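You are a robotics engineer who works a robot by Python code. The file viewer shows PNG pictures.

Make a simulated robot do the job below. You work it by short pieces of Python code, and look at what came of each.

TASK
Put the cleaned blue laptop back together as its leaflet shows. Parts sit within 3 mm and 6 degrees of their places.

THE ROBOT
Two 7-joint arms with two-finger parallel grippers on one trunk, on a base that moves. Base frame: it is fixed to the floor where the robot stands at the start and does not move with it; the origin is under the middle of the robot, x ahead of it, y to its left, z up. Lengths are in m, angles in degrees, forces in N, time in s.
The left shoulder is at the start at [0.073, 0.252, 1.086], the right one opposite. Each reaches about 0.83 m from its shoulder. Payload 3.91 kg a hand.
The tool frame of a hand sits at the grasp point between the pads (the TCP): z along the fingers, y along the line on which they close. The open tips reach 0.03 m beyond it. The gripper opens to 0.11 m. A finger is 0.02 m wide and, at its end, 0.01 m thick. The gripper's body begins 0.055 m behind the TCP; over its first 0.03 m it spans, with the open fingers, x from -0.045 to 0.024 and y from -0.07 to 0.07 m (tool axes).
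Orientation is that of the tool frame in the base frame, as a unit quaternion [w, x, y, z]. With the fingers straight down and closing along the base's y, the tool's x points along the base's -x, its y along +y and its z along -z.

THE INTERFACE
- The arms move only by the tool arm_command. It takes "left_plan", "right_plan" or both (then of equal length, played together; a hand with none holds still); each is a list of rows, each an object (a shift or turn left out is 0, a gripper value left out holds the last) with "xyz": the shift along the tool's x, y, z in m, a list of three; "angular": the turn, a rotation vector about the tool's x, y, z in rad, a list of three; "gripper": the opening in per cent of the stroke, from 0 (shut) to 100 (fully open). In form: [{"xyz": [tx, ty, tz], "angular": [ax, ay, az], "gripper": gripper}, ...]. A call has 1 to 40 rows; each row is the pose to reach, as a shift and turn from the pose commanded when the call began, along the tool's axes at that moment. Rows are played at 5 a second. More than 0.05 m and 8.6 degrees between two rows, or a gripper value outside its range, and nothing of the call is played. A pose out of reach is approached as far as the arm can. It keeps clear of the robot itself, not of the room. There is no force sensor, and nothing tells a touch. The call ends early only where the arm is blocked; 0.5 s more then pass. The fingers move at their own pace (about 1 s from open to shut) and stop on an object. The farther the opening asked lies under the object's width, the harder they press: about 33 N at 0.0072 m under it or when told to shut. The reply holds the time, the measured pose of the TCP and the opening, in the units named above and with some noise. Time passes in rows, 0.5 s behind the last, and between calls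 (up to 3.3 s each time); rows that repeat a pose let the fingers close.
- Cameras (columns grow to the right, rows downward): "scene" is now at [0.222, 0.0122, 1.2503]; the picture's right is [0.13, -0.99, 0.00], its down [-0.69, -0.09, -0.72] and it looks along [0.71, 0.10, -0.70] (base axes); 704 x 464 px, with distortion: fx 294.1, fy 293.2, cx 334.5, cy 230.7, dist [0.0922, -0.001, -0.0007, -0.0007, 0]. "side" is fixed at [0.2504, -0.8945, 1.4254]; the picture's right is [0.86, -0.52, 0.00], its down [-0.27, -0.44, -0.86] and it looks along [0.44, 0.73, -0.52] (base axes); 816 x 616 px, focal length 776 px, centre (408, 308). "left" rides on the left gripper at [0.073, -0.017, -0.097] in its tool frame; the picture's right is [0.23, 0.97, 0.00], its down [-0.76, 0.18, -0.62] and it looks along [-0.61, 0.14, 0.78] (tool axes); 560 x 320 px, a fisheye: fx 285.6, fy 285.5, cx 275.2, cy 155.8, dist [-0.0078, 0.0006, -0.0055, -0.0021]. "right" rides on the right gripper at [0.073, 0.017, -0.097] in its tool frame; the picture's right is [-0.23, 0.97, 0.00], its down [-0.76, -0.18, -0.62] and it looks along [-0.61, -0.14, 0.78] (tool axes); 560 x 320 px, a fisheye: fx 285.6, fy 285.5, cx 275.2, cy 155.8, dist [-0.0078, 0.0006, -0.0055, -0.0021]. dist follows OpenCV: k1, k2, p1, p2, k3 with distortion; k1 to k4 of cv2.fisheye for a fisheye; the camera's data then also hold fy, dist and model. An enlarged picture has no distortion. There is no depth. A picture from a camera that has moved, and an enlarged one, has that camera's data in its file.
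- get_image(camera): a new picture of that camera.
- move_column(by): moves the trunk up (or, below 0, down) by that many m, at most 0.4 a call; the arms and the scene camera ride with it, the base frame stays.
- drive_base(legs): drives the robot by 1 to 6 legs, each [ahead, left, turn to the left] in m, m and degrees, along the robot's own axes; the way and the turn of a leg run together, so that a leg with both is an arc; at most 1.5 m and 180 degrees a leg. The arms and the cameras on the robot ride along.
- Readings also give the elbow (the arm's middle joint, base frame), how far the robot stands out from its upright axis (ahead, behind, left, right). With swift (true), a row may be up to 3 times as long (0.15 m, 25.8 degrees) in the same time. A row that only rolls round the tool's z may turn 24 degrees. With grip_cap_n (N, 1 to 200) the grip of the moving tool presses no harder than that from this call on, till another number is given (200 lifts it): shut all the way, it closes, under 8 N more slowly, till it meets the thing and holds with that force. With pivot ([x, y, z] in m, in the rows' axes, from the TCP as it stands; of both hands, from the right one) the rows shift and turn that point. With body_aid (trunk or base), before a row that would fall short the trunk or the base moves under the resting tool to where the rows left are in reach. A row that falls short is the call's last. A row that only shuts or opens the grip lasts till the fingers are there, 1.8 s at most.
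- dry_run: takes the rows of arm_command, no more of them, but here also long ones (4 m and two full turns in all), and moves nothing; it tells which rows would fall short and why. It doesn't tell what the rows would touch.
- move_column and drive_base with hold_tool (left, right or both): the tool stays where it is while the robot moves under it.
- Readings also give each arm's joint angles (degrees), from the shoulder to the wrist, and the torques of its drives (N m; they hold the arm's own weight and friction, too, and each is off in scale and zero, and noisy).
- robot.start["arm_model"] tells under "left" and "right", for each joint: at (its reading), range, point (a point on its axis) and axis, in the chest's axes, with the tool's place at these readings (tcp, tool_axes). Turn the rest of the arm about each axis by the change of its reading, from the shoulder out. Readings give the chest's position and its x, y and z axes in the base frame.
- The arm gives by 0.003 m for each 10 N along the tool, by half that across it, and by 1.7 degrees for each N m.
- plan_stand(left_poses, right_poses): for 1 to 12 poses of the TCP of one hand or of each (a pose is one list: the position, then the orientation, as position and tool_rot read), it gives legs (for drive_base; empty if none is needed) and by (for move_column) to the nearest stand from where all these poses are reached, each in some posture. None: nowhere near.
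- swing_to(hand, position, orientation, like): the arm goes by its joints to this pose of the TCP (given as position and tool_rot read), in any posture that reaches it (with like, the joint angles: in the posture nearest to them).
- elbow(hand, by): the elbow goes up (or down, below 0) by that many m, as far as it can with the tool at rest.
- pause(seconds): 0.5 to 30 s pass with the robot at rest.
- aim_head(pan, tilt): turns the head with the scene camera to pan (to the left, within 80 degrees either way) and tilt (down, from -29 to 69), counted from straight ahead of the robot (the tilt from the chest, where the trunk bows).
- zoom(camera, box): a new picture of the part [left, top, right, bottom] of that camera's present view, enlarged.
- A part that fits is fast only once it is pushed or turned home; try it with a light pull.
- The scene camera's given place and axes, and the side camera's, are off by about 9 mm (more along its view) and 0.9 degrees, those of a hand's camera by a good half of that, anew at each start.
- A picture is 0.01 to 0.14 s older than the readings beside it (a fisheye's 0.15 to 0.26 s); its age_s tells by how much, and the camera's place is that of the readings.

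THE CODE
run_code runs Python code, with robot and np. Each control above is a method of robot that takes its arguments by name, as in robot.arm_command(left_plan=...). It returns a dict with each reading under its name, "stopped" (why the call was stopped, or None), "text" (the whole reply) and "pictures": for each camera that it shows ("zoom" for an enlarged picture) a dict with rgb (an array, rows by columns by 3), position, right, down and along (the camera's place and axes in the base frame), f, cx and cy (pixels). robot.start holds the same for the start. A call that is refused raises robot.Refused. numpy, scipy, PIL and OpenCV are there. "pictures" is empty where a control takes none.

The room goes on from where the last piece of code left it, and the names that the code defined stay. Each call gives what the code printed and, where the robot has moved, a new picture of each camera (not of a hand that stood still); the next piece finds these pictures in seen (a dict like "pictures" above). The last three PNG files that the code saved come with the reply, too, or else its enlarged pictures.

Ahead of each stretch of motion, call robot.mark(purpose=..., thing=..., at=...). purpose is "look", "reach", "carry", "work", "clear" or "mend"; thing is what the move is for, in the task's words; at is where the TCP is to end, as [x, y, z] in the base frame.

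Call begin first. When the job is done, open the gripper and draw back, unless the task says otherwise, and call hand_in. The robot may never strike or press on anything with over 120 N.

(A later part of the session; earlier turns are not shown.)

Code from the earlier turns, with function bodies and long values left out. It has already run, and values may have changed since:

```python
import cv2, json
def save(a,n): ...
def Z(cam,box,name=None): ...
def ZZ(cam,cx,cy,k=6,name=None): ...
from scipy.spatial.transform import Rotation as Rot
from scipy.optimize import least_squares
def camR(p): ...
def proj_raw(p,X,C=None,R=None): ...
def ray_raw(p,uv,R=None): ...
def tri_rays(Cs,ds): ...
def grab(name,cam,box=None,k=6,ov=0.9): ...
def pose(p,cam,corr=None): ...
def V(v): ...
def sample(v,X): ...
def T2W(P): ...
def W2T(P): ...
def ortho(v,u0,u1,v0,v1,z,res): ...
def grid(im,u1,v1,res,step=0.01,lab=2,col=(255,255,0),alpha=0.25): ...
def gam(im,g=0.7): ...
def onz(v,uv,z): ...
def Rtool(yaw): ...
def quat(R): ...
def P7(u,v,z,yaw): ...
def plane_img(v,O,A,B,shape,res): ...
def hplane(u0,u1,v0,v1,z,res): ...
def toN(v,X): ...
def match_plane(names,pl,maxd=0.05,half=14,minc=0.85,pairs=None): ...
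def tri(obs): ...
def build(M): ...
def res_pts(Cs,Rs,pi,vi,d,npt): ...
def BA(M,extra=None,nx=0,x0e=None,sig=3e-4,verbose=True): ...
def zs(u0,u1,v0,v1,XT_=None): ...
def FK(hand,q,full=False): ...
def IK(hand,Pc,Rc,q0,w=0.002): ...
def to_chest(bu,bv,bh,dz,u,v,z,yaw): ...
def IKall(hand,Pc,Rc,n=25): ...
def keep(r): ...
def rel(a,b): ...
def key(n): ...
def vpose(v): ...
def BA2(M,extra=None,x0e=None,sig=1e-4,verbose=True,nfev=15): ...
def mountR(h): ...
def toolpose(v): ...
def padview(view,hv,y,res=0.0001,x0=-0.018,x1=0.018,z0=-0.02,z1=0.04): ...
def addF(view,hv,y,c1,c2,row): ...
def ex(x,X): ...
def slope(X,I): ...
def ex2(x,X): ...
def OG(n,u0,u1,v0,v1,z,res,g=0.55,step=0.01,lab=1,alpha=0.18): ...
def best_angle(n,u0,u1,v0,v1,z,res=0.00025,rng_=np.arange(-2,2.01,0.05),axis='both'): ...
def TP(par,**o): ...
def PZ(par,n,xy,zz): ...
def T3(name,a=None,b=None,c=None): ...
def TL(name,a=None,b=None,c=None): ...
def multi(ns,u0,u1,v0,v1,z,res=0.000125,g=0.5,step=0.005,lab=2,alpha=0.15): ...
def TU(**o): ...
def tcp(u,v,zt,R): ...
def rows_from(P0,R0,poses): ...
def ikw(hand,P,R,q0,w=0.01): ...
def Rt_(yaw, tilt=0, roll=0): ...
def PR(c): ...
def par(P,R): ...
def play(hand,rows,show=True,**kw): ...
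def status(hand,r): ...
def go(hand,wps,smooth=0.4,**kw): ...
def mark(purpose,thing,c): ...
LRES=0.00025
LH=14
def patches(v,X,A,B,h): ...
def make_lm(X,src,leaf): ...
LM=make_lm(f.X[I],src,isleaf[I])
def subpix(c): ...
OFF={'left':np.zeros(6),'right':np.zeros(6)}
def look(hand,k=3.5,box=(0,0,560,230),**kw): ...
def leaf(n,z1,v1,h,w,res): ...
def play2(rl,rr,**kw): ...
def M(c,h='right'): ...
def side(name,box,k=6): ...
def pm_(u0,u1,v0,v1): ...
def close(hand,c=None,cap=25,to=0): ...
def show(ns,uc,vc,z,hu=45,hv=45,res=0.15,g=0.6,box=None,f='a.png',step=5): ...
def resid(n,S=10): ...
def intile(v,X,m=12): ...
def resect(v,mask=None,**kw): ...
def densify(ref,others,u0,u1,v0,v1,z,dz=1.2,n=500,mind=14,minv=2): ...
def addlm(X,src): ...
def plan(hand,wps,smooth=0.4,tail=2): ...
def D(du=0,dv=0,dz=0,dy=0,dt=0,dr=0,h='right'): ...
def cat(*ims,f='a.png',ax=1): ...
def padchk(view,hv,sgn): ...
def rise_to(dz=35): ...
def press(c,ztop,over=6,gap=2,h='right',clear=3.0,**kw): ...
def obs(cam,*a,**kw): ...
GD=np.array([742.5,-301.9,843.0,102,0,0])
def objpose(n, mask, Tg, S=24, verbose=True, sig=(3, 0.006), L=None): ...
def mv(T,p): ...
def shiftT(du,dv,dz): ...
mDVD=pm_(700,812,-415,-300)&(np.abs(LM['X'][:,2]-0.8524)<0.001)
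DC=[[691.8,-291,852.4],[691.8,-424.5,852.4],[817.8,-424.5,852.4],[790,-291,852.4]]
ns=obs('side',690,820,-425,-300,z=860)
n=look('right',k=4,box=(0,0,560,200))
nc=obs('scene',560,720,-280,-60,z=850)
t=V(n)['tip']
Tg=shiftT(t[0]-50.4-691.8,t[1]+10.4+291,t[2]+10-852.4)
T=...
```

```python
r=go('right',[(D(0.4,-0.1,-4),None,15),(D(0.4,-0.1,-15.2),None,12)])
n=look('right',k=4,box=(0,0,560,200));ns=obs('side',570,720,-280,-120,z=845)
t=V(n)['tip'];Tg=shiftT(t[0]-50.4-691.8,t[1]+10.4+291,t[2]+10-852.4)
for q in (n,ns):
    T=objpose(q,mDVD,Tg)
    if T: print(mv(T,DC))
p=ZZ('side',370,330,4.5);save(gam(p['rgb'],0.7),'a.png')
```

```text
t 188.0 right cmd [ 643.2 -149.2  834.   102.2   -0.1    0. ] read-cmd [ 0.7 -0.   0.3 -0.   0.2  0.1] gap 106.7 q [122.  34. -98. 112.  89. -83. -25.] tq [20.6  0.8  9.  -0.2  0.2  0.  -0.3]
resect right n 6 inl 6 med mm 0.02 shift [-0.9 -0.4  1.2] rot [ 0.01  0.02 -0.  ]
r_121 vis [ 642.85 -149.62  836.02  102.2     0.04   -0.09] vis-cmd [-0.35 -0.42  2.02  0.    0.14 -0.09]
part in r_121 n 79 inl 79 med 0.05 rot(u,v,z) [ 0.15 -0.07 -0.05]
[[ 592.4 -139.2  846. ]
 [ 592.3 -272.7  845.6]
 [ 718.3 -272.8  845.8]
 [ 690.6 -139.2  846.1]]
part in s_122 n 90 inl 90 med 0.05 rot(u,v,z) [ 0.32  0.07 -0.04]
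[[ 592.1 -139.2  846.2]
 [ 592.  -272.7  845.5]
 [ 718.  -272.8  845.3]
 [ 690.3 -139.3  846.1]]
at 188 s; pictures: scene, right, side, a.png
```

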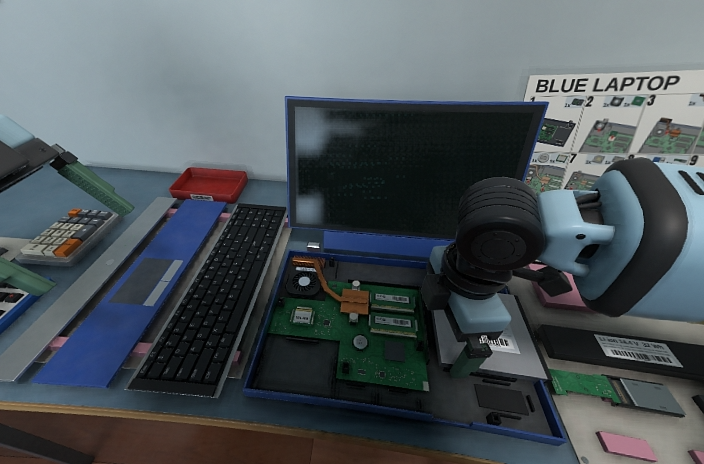

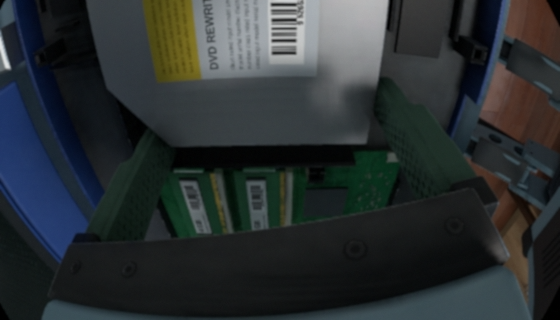

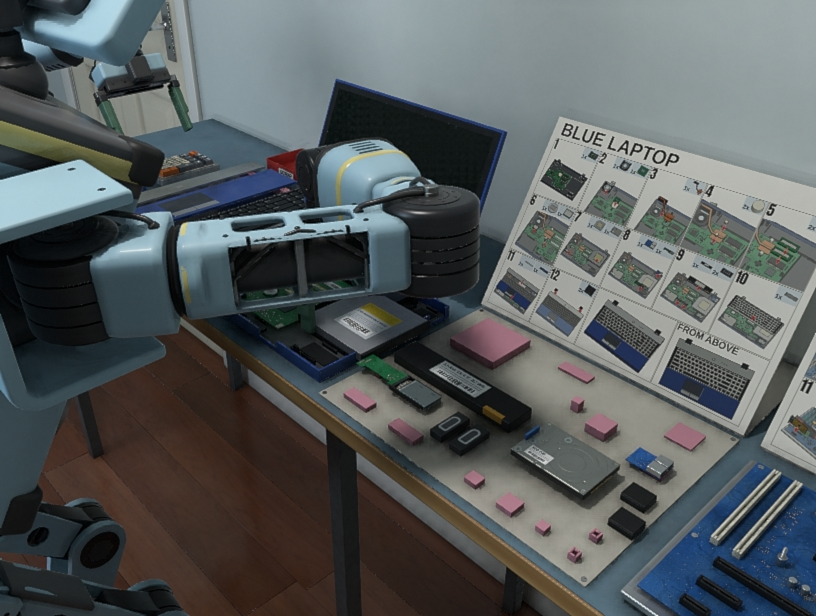

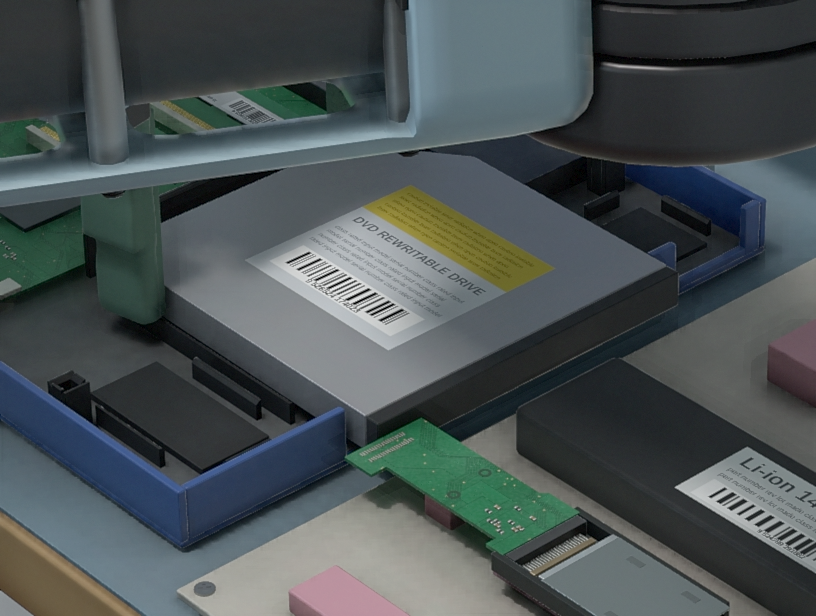

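```python
mark('clear','DVD drive',D(dz=20))
c=D(-0.1,0.1,-0.8)
r=play('right',np.array([np.r_[c,0],np.r_[c,110]]),show=False)
ns=obs('side',570,720,-280,-120,z=845)
T=objpose(ns,mDVD,shiftT(-99.8,152,-13.2));print(mv(T,DC))
if np.abs(mv(T,DC)[:,2]-839.3).max()<1.6:
    OFF['right']=np.array([-0.6,0,1.8,0,0,0])
    mark('work','DVD drive',[686,-268.6,831,90])
    r=go('right',[(D(0,-1.5,6),110,25),(D(0,-1.5,22),100,50),(M([680,-270,860,92]),4,110),(M([686.5,-288,852,90]),0,60),(M([686.5,-288,832,90]),0,30)])
    n=look('right',k=4,box=(0,0,560,230));ns=obs('side',570,720,-280,-120,z=845)
    T=objpose(ns,mDVD,shiftT(-99.8,152,-13.2))
    if T: print(mv(T,DC))
    show([n],670,-250,839.2,75,60,res=0.25,step=10);
```

```text
part in s_123 n 91 inl 91 med 0.05 rot(u,v,z) [-0.04  0.02 -0.03]
[[ 591.8 -138.6  839.7]
 [ 591.8 -272.1  839.8]
 [ 717.8 -272.2  839.7]
 [ 690.  -138.7  839.7]]
t 192.4 right cmd [ 687.1 -288.   830.2   90.     0.     0. ] read-cmd [ 1.4 -0.9  1.2  0.1  0.1 -0.2] gap 0.0 q [123.  51. -98. 106.  89. -83. -36.] tq [18.8  0.6  8.7 -0.3  0.2  0.1 -0.3]
resect right n 14 inl 14 med mm 0.05 shift [ 0.1 -0.2  0.8] rot [ 0.04  0.03 -0.15]
r_124 vis [ 686.88 -288.17  831.91   90.08    0.05   -0.16] vis-cmd [-0.22 -0.17  1.71  0.08  0.05 -0.16]
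part in s_125 n 9 inl 9 med 0.09 rot(u,v,z) [ 0.43  0.17 -0.29]
[[ 593.7 -137.8  838.5]
 [ 593.  -271.3  837.5]
 [ 719.  -272.   837.2]
 [ 691.9 -138.3  838.2]]
at 192 s; pictures: scene, right, side, a.png
```

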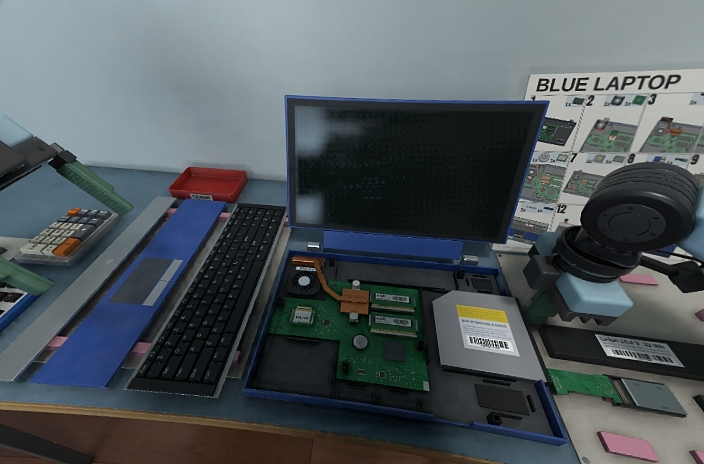

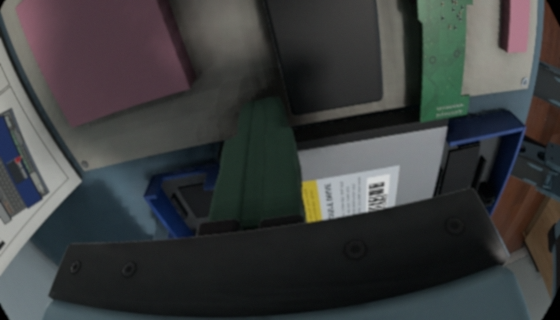

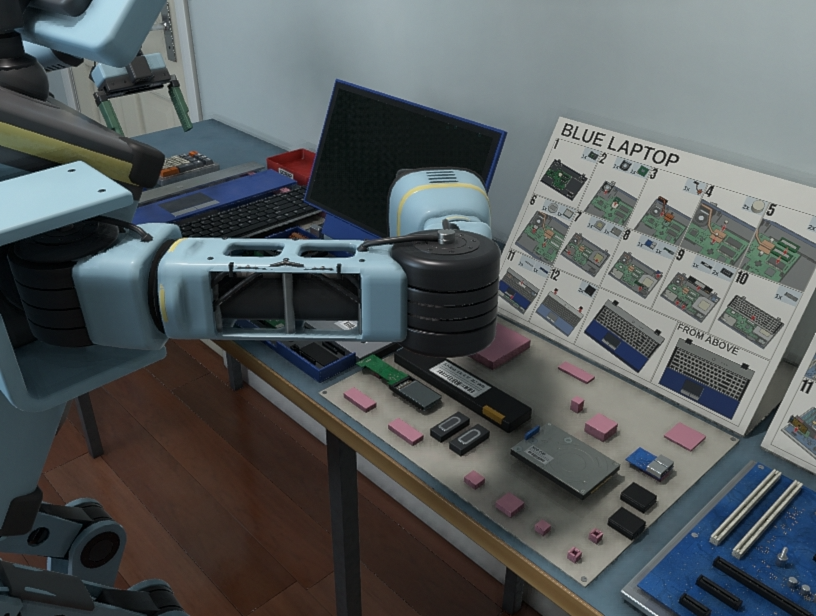

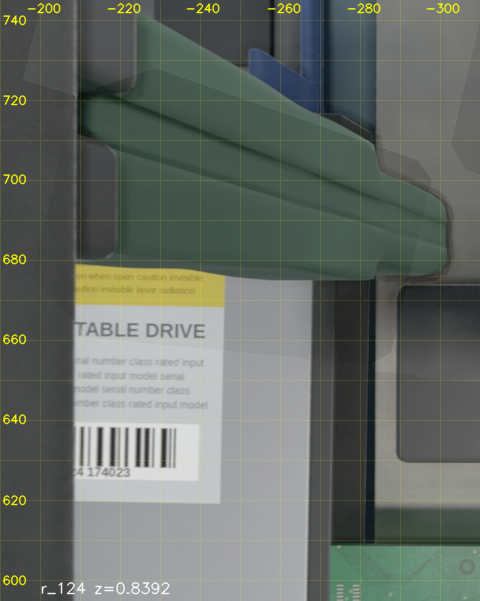

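```python
r=go('right',[(D(0,19.6,0),None,16)])
n=look('right',k=4,box=(0,0,560,230));nc=obs('scene',560,720,-280,-40,z=840)
T=objpose(nc,mDVD,shiftT(-99.8,165,-12.7))
if T: print(mv(T,DC))
show([nc],655,-190,839.7,80,90,res=0.25,step=10,box=(655,-192.35,126,133.5));
```

```text
t 194.7 right cmd [ 687.1 -268.4  830.2   90.     0.     0. ] read-cmd [-0.2 -2.2 -0.1  0.1  0.  -0.2] gap 0.0 q [122.  48. -99. 106.  89. -82. -33.] tq [19.2 -0.6  9.1  0.3  0.6  0.6 -0.4]
resect right n 9 inl 9 med mm 0.04 shift [0.4 0.6 0.4] rot [ 0.02 -0.01  0.  ]
r_126 vis [ 686.41 -269.13  831.56   90.21   -0.06   -0.15] vis-cmd [-0.69 -0.73  1.36  0.21 -0.06 -0.15]
resect scene n 60 inl 59 med mm 0.03 shift [-0.6 -0.9 -0.7] rot [ 0.1  -0.09  0.02]
part in c_127 n 89 inl 89 med 0.03 rot(u,v,z) [ 0.09 -0.11  0.66]
[[ 591.4 -126.6  838.6]
 [ 592.9 -260.1  838.4]
 [ 718.9 -258.7  838.7]
 [ 689.6 -125.5  838.8]]
at 195 s; pictures: scene, right, side, a.png
```

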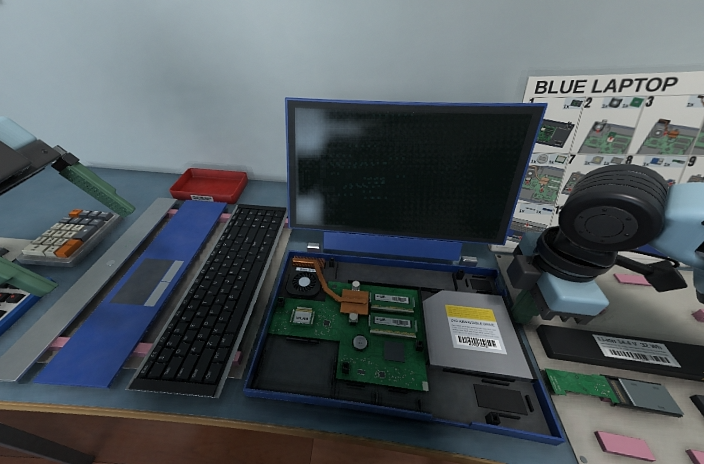

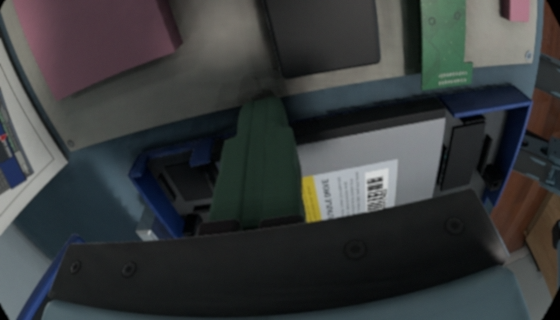

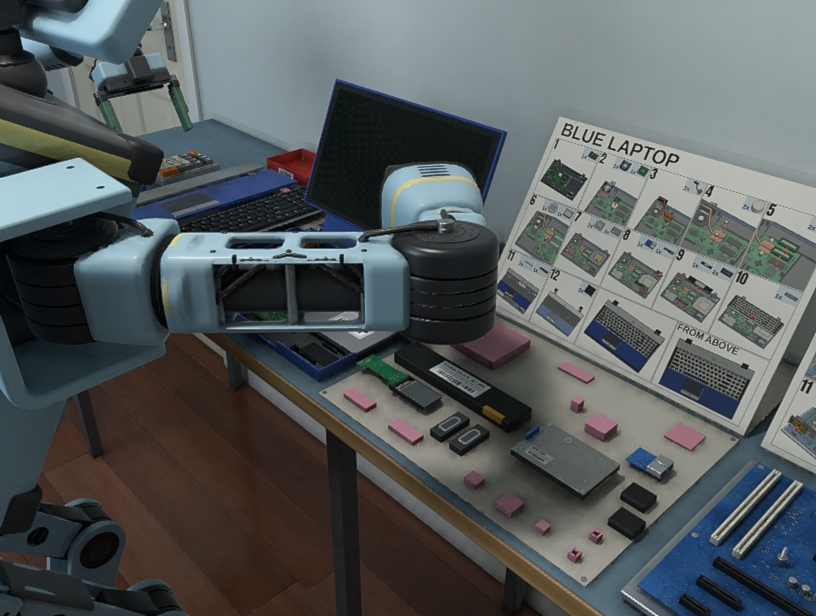

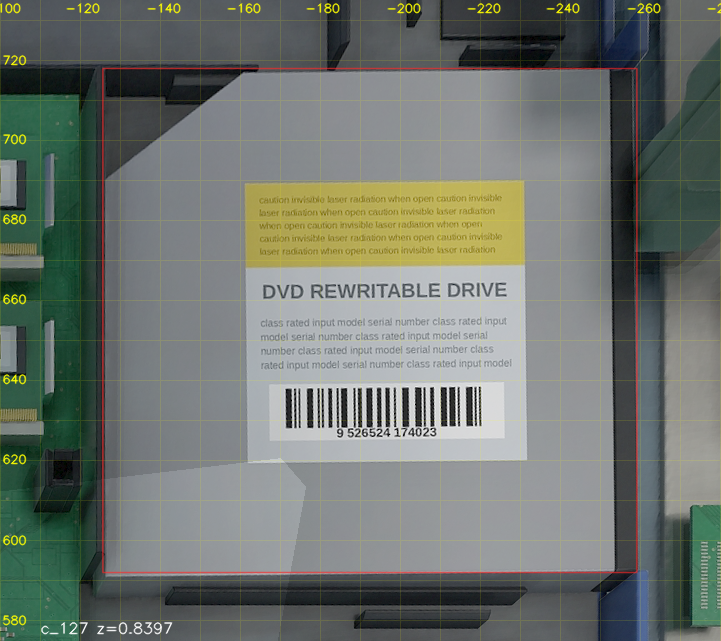

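```python
r=go('right',[(D(0,2.2,0),None,6)],tail=1)
nc=obs('scene',560,720,-280,20,z=840);ns=obs('side',520,640,-280,-180,z=840)
T=objpose(nc,mDVD,shiftT(-99.8,165,-12.7))
if T: print(mv(T,DC))
mPCB=LM['on']&pm_(556,722,-122,112)
resect(nc,mask=mPCB);T=objpose(nc,mDVD,shiftT(-99.8,165,-12.7));print(mv(T,DC))
cat(show([ns,'side1'],545,-245,844.3,25,25,res=0.12,f=None),show([nc],655,-190,839.7,70,80,res=0.33,step=10,box=(655,-192.35,126,133.5),f=None));
```

```text
t 196.0 right cmd [ 687.1 -266.2  830.2   90.     0.     0. ] read-cmd [-0.2 -4.4  0.   0.1 -0.2 -0.1] gap 0.0 q [122.  48. -99. 106.  89. -83. -33.] tq [18.8 -2.1  9.5  1.2  1.2  1.4 -0.3]
resect scene n 118 inl 115 med mm 0.02 shift [-0.4 -1.  -0.4] rot [ 0.11 -0.05  0.03]
part in c_128 n 89 inl 88 med 0.03 rot(u,v,z) [ 0.08 -0.08  0.63]
[[ 591.4 -126.6  838.6]
 [ 592.9 -260.1  838.5]
 [ 718.9 -258.7  838.6]
 [ 689.6 -125.5  838.8]]
resect scene n 107 inl 106 med mm 0.01 shift [-0.2 -0.2  0.1] rot [ 0.02 -0.    0.01]
part in c_128 n 89 inl 88 med 0.03 rot(u,v,z) [-0.02 -0.03  0.61]
[[ 591.2 -126.5  839.1]
 [ 592.7 -260.   839.2]
 [ 718.7 -258.7  839.2]
 [ 689.4 -125.5  839.2]]
at 196 s; pictures: scene, side, a.png
```

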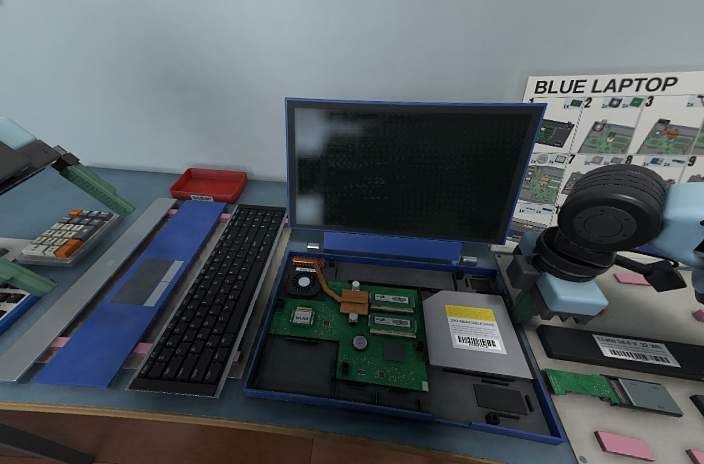

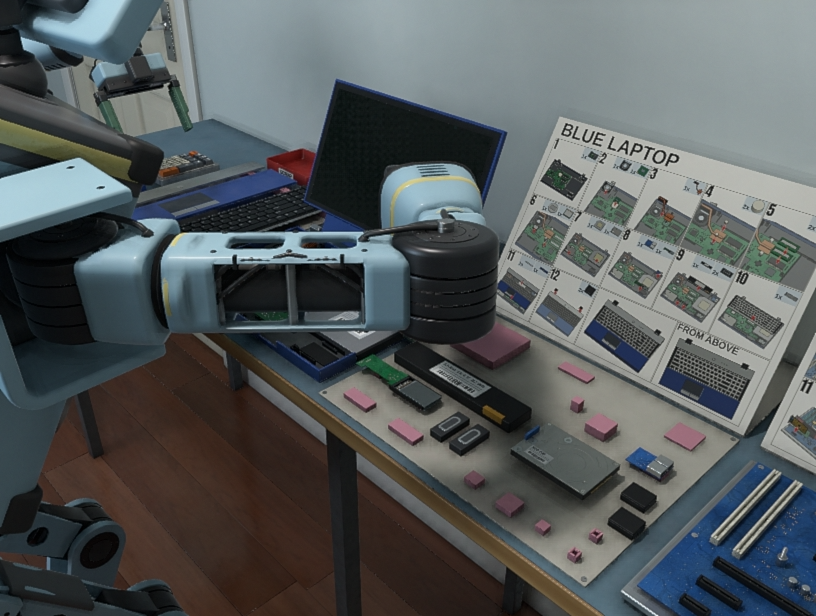

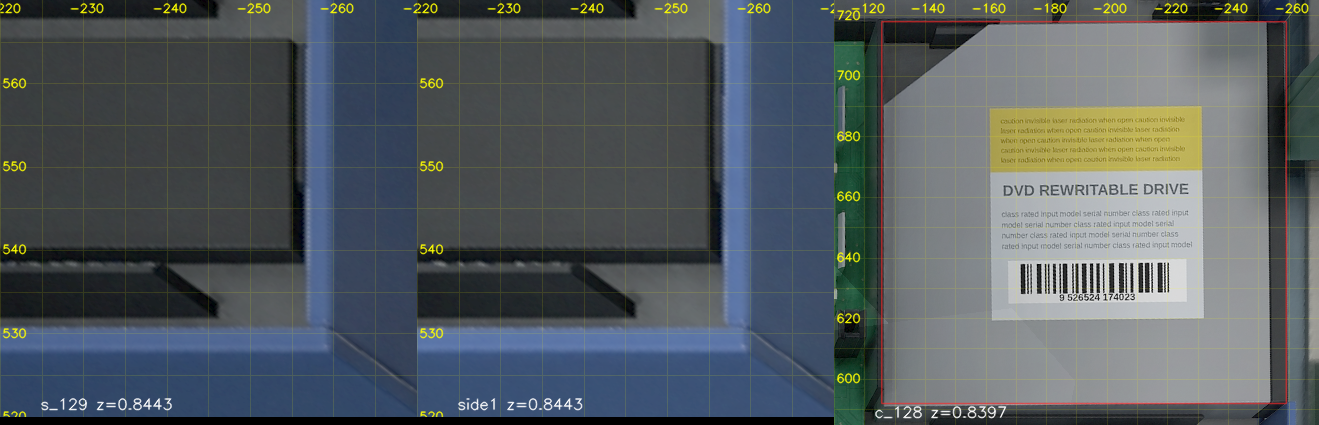

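```python
OFF['right']=np.array([-0.5,0,1.8,0,0,0])
mark('work','DVD drive',[655,-192,839.6,90])
a=M([655,-192,843,90]);b=M([655,-192,835.0,90])
r=go('right',[(D(0,-6,0),None,25),(D(0,-6,20),None,60),(M([655,-192,851,90]),None,130),(a,None,40),(b,None,14)],tail=1)
nc=obs('scene',560,720,-280,20,z=840,mask=mPCB);T=objpose(nc,mDVD,shiftT(-99.8,165,-13.2))
if T: print(mv(T,DC))
a=show(['scene1','side0'],567,55,826.5,50,68,res=0.15,f=None,g=0.45)
b=show(['r_1','side0','scene0'],627.8,-577,847,45,62,res=0.205,f=None,g=0.9,box=(627.8,-577.1,69.85,100))
cat(a,b,ax=0);
```

```text
t 199.1 right cmd [ 655.5 -192.   833.2   90.     0.     0. ] read-cmd [-1.5  0.2  5.   0.1 -0.1  0.1] gap 0.0 q [122.  40. -98. 111.  88. -83. -20.] tq [14.5  0.   4.6 -0.4  0.2  0.6 -0.3]
resect scene n 106 inl 106 med mm 0.01 shift [-0.1 -0.2  0.1] rot [ 0.02 -0.01 -0.  ]
part in c_130 n 46 inl 45 med 0.03 rot(u,v,z) [-0.02  0.03  0.52]
[[ 591.1 -126.3  839.5]
 [ 592.3 -259.8  839.6]
 [ 718.3 -258.6  839.5]
 [ 689.2 -125.4  839.5]]
at 199 s; pictures: scene, right, side, a.png
```

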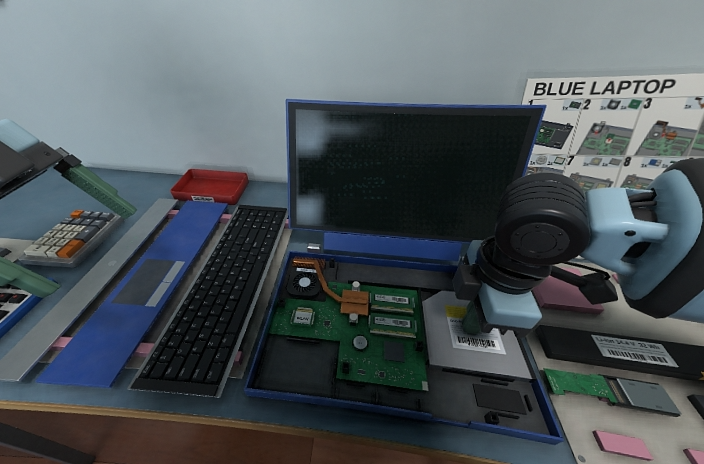

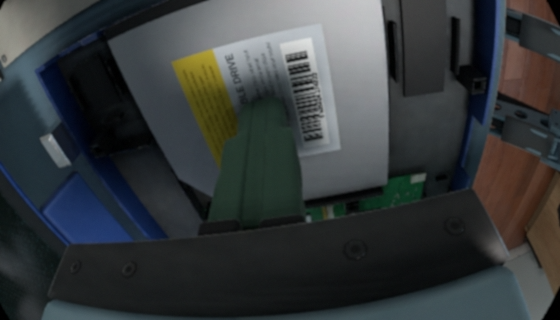

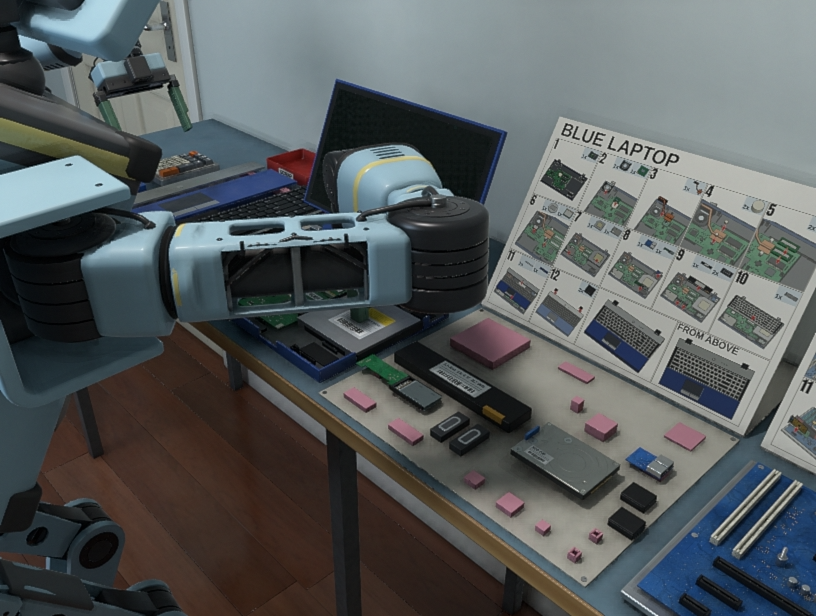

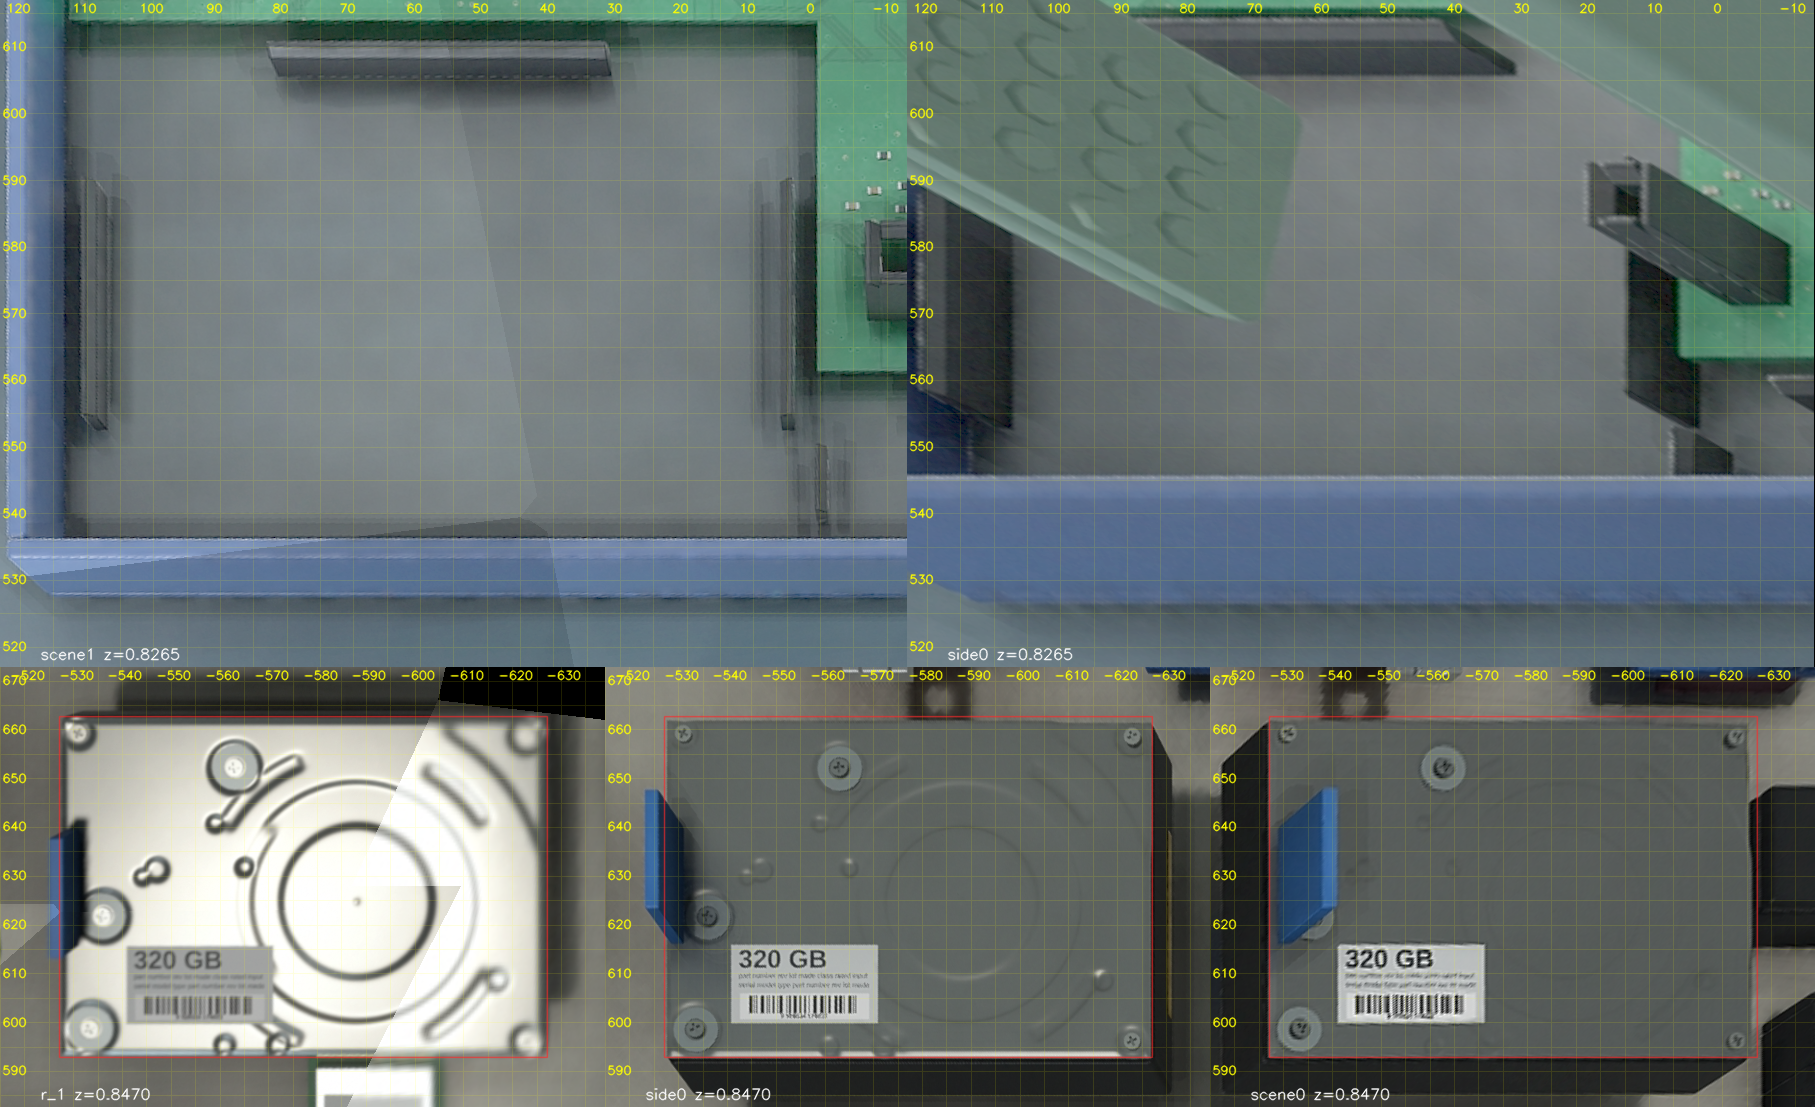

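```python
OFF['right']=np.array([-0.6,0,1.8,0,0,0])
G=np.array([628,-534.3,848.2,90,0,0])
mark('reach','hard disk',G)
r=go('right',[(M([654,-195,872,90]),10,80),(M([630,-505,890,90]),36,220),(M([628,-534.3,878,90]),36,90),(M([628,-534.3,862,90]),36,40)])
n=look('right',k=4);ns=obs('side',590,665,-630,-520,z=850)
cat(show([n,ns],628,-535,855.4,25,25,res=0.12,f=None,g=0.8,box=(628,-530.3,24,2.5)));
```

```text
t 202.8 right cmd [ 628.6 -534.3  860.2   90.     0.     0. ] read-cmd [ 0.9  0.2 -0.5 -0.2 -0.3  0.1] gap 35.2 q [122.  82. -93. 101.  90. -88. -72.] tq [12.2  0.5  8.8 -0.3  0.2  0.1 -0.3]
resect right n 34 inl 34 med mm 0.07 shift [-0.7 -0.6  1.4] rot [ 0.04 -0.04  0.07]
r_131 vis [ 628.22 -534.26  861.58   89.81   -0.07    0.04] vis-cmd [-0.38  0.04  1.38 -0.19 -0.07  0.04]
at 203 s; pictures: scene, right, side, a.png
```

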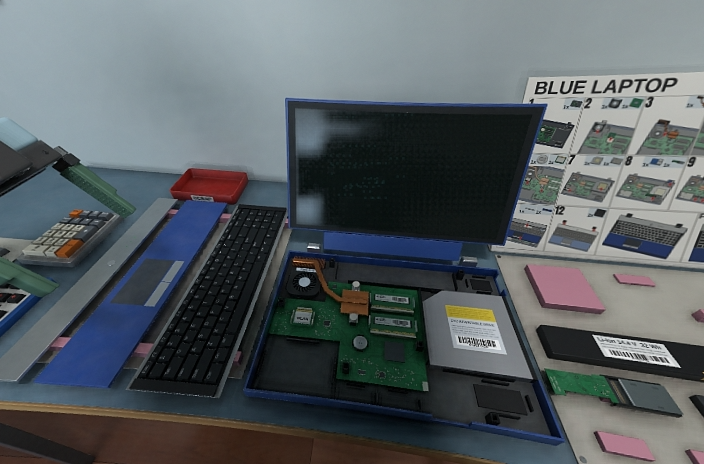

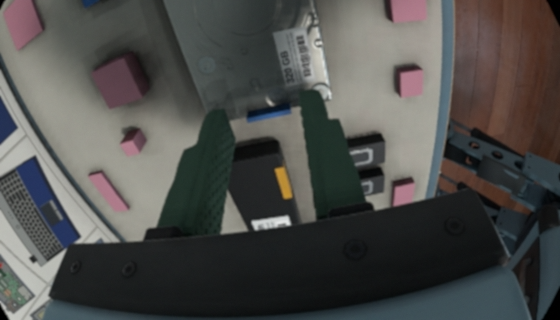

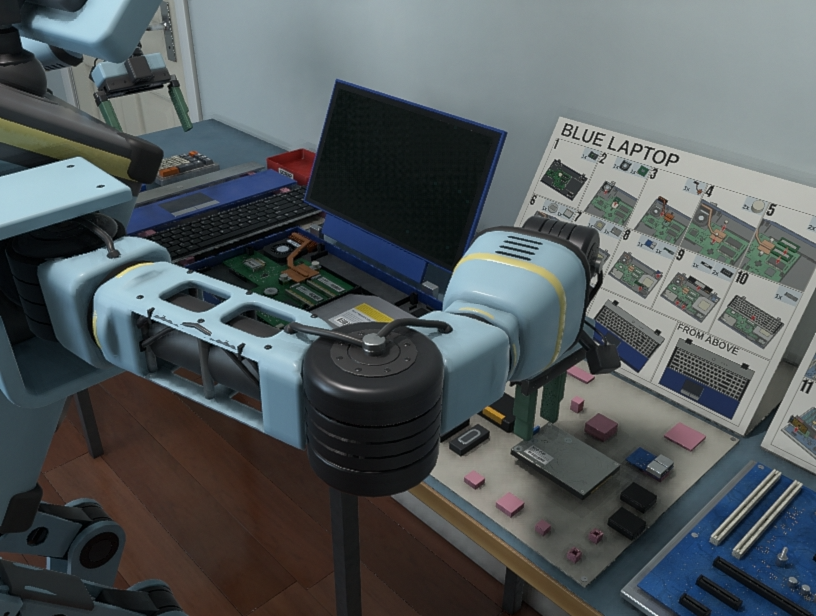

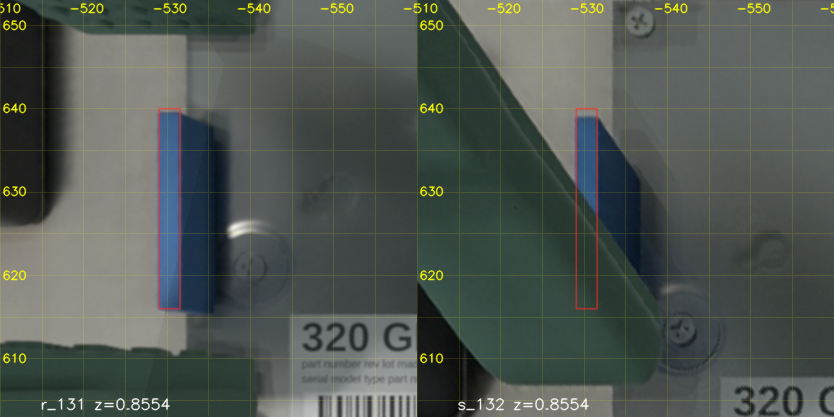

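```python
OFF['right'][3:]=[-0.19,0,0];OFF['right'][2]=1.5
G=np.array([627.6,-534.3,848.1,90,0,0])
r=go('right',[(M(G),33,30)],tail=1)
g=close('right',cap=200)
mHDD=pm_(594,662,-626,-535)&(np.abs(LM['X'][:,2]-0.8471)<0.0008);LM['on']&=~pm_(588,668,-632,-520);print(mHDD.sum())
HC=[[592.9,-527.1,847],[592.9,-627.1,847],[662.7,-627.1,847],[662.7,-527.1,847]]
if 19<g<26:
    mark('carry','hard disk',[570,99.1,837,90])
    r=go('right',[(D(dz=10),None,20)])
    n=look('right',k=4);ns=obs('side',590,665,-630,-520,z=858)
    for q in (n,ns):
        T=objpose(q,mHDD,shiftT(0,0,9.5))
        if T: print(mv(T,HC))
    show([ns],628,-577,857,45,60,res=0.25,g=0.8,box=(627.8,-577.1,69.85,100));
```

```text
t 204.3 right cmd [ 628.  -534.3  846.6   90.2    0.     0. ] read-cmd [ 0.7  0.6  0.   0.2 -0.2  0.1] gap 33.6 q [120.  82. -94. 101.  89. -86. -72.] tq [12.4  1.7  8.8 -0.2  0.2  0.1 -0.4]
t 204.9 right cmd [ 628.  -534.3  846.6   90.2    0.     0. ] read-cmd [ 0.7  0.6  0.1  0.2 -0.2  0.1] gap 23.3 q [120.  82. -94. 101.  89. -86. -72.] tq [11.9  0.7  8.6 -0.2  0.2  0.  -0.3]
20
t 206.4 right cmd [ 628.  -534.3  856.6   90.2    0.     0. ] read-cmd [ 0.2 -0.2 -0.8  0.2 -0.   0.2] gap 23.3 q [121.  82. -93. 101.  90. -88. -72.] tq [12.3  0.6  9.1 -0.2  0.2  0.1 -0.4]
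resect right n 20 inl 20 med mm 0.05 shift [0.4 0.3 0.9] rot [ 0.07 -0.02 -0.07]
r_133 vis [ 627.89 -534.61  857.45   90.34   -0.04    0.06] vis-cmd [-0.09 -0.28  0.85  0.15 -0.04  0.06]
part in r_133 n 7 inl 7 med 0.06 rot(u,v,z) [ 0.67 -0.18 -0.2 ]
[[ 593.2 -526.9  855.8]
 [ 592.8 -626.9  854.6]
 [ 662.6 -627.1  854.9]
 [ 663.  -527.1  856. ]]
part in s_134 n 9 inl 9 med 0.06 rot(u,v,z) [-0.   -0.28 -0.07]
[[ 592.2 -527.6  856.8]
 [ 592.1 -627.6  856.8]
 [ 661.9 -627.7  857.2]
 [ 662.  -527.7  857.2]]
at 206 s; pictures: scene, right, side, a.png
```

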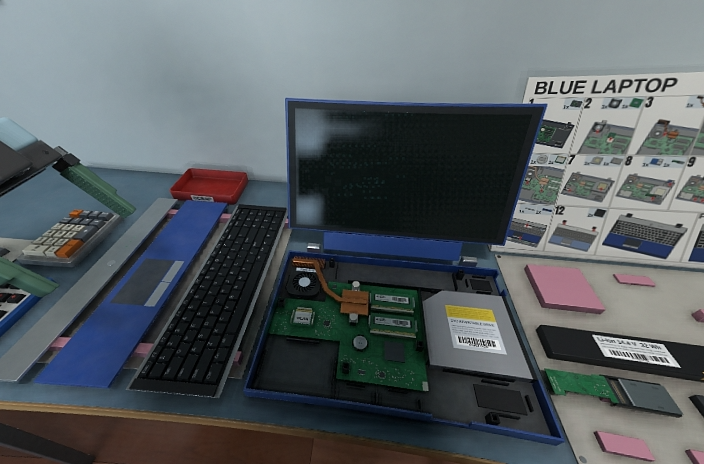

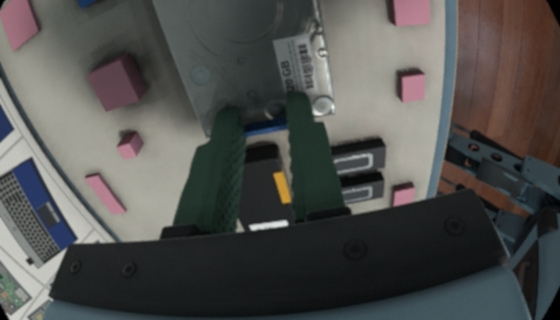

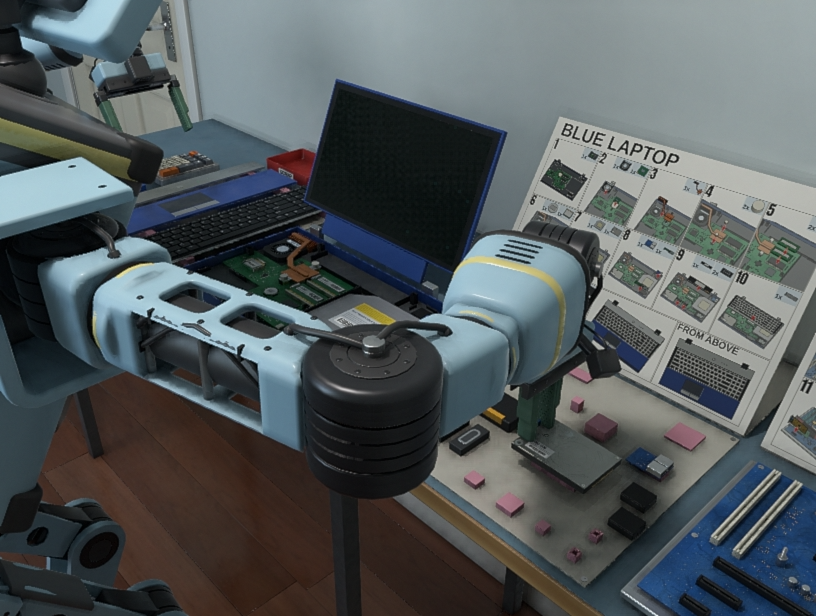

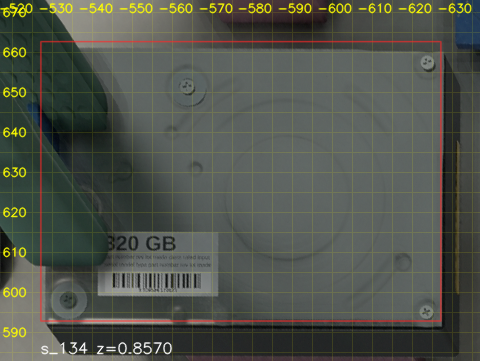

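```python
OFF['right']=np.array([-0.6,0.7,1.7,0,0,0])
r=go('right',[(M([626,-532,882,90.2]),None,60),(M([615,-440,888,90.2]),None,150),(M([575,70,884,90.2]),None,200),(M([570.3,98.9,872,90.2]),None,80),(M([570.3,98.9,858,90.2]),None,35)],smooth=0.6)
n=look('right',k=4);nl=obs('left',530,680,-20,110);nc=obs('scene',530,660,-60,110,mask=mPCB)
t=V(n)['tip'];show([n,nl,nc],570,56.3,t[2]-1.3,42,58,res=0.19,g=0.7,box=(570,56.3,69.85,100));
```

```text
t 211.9 right cmd [570.9  98.2 856.3  90.2   0.    0. ] read-cmd [ 0.  -0.5 -0.4  0.2 -0.   0.2] gap 23.3 q [124.  -7. -96.  92.  93. -84.   7.] tq [18.8  2.   8.9 -0.5  0.2  0.1 -0.3]
resect right n 79 inl 71 med mm 0.09 shift [-0.   0.8  0.5] rot [ 0.15  0.01 -0.01]
r_135 vis [570.35  98.79 858.25  90.35   0.09  -0.03] vis-cmd [-0.55  0.59  1.95  0.15  0.09 -0.03]
resect left n 20 inl 18 med mm 0.09 shift [ 0.2 -1.2  1.5] rot [-0.1  -0.02 -0.04]
resect scene n 51 inl 51 med mm 0.01 shift [-0.1  0.1  0.1] rot [-0.01 -0.    0.  ]
at 212 s; pictures: scene, right, side, a.png
```

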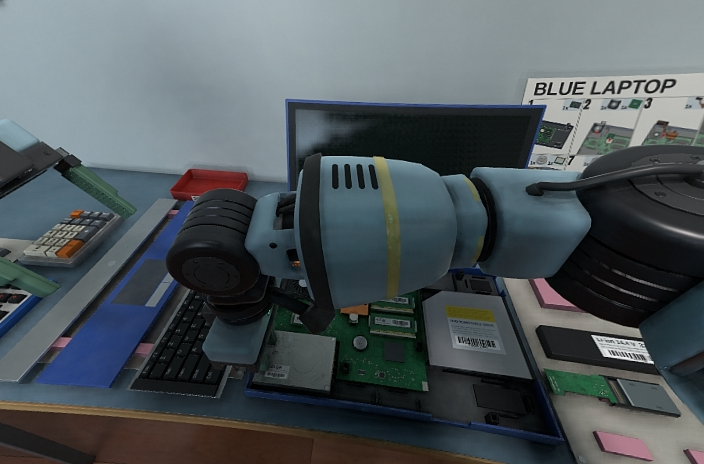

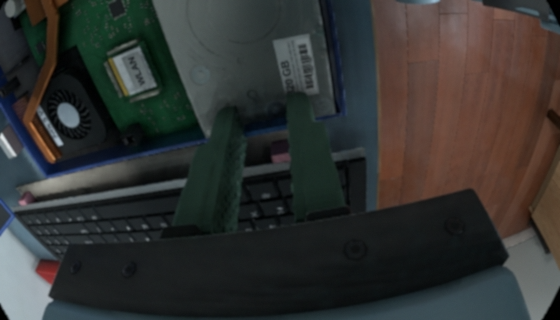

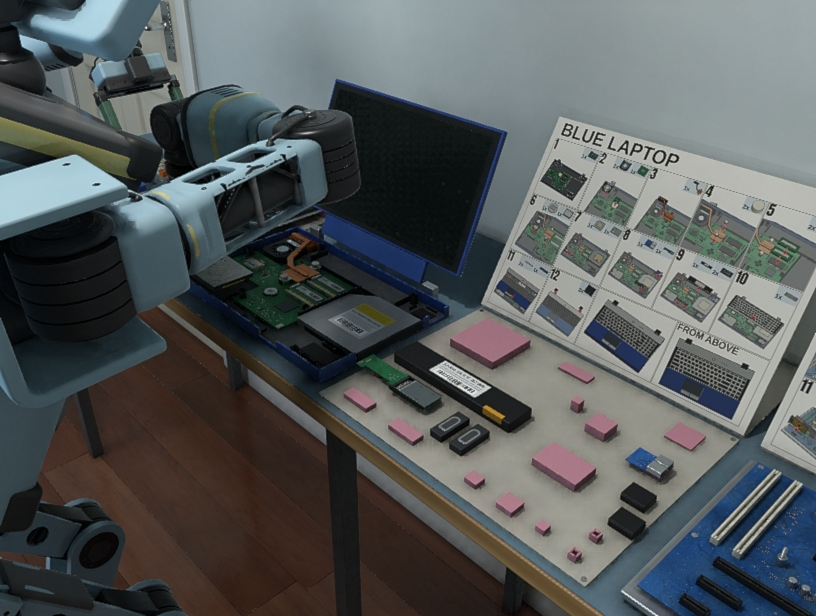

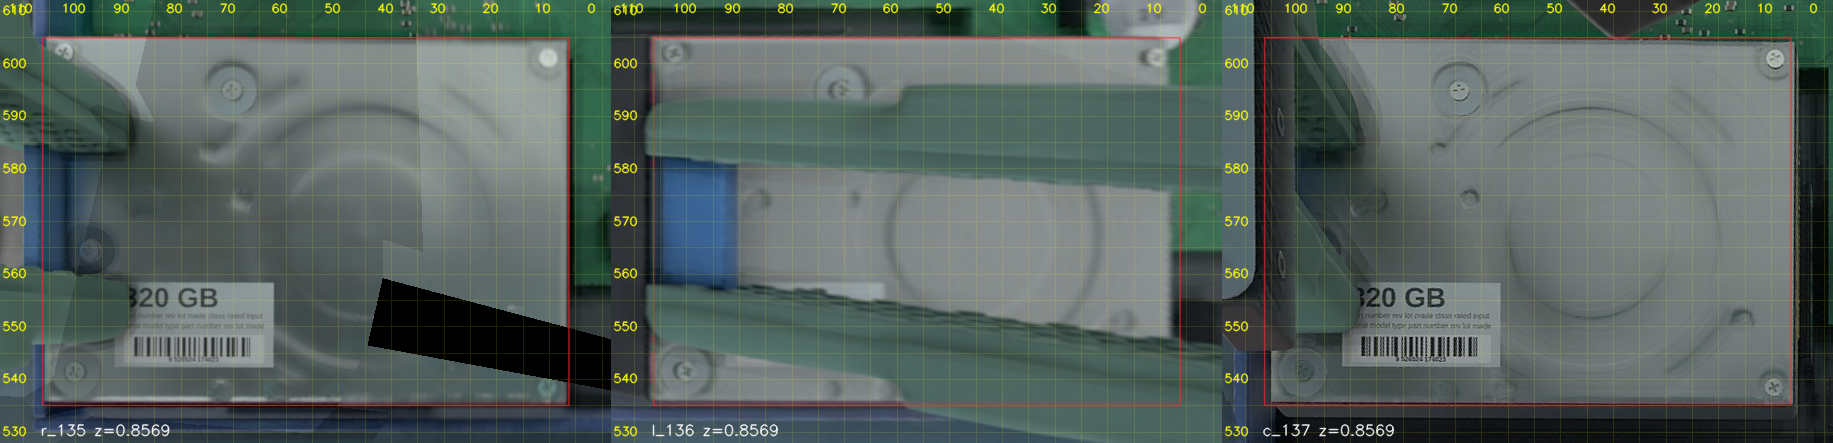

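```python
r=go('right',[(D(-0.1,0.7,-8),None,25),(D(-0.1,0.7,-21.3),None,14)])
n=look('right',k=4);nl=obs('left',530,680,-20,110);nc=obs('scene',530,660,-60,110,mask=mPCB)
t=V(n)['tip'];a=show([n,nl,nc],570,56.3,835.6,42,58,res=0.19,g=0.7,box=(570,56.3,69.85,100),f=None)
cat(a);
```

```text
t 214.2 right cmd [570.8  98.9 835.   90.2   0.    0. ] read-cmd [ 1.3  0.8 -0.1  0.2 -0.2  0.1] gap 23.3 q [122.  -7. -97.  91.  91. -83.   7.] tq [19.1  1.2  9.  -0.5  0.2  0.1 -0.4]
resect right n 67 inl 62 med mm 0.06 shift [-0.3  0.6  1. ] rot [ 0.12  0.07 -0.05]
r_138 vis [570.28  99.19 837.35  90.33  -0.01   0.01] vis-cmd [-0.52  0.29  2.35  0.13 -0.01  0.01]
resect left n 19 inl 17 med mm 0.07 shift [ 0.2 -1.4  1.6] rot [-0.09 -0.02 -0.04]
resect scene n 49 inl 49 med mm 0.02 shift [-0.   0.1  0.1] rot [-0.02  0.01 -0.  ]
at 214 s; pictures: scene, right, side, a.png
```

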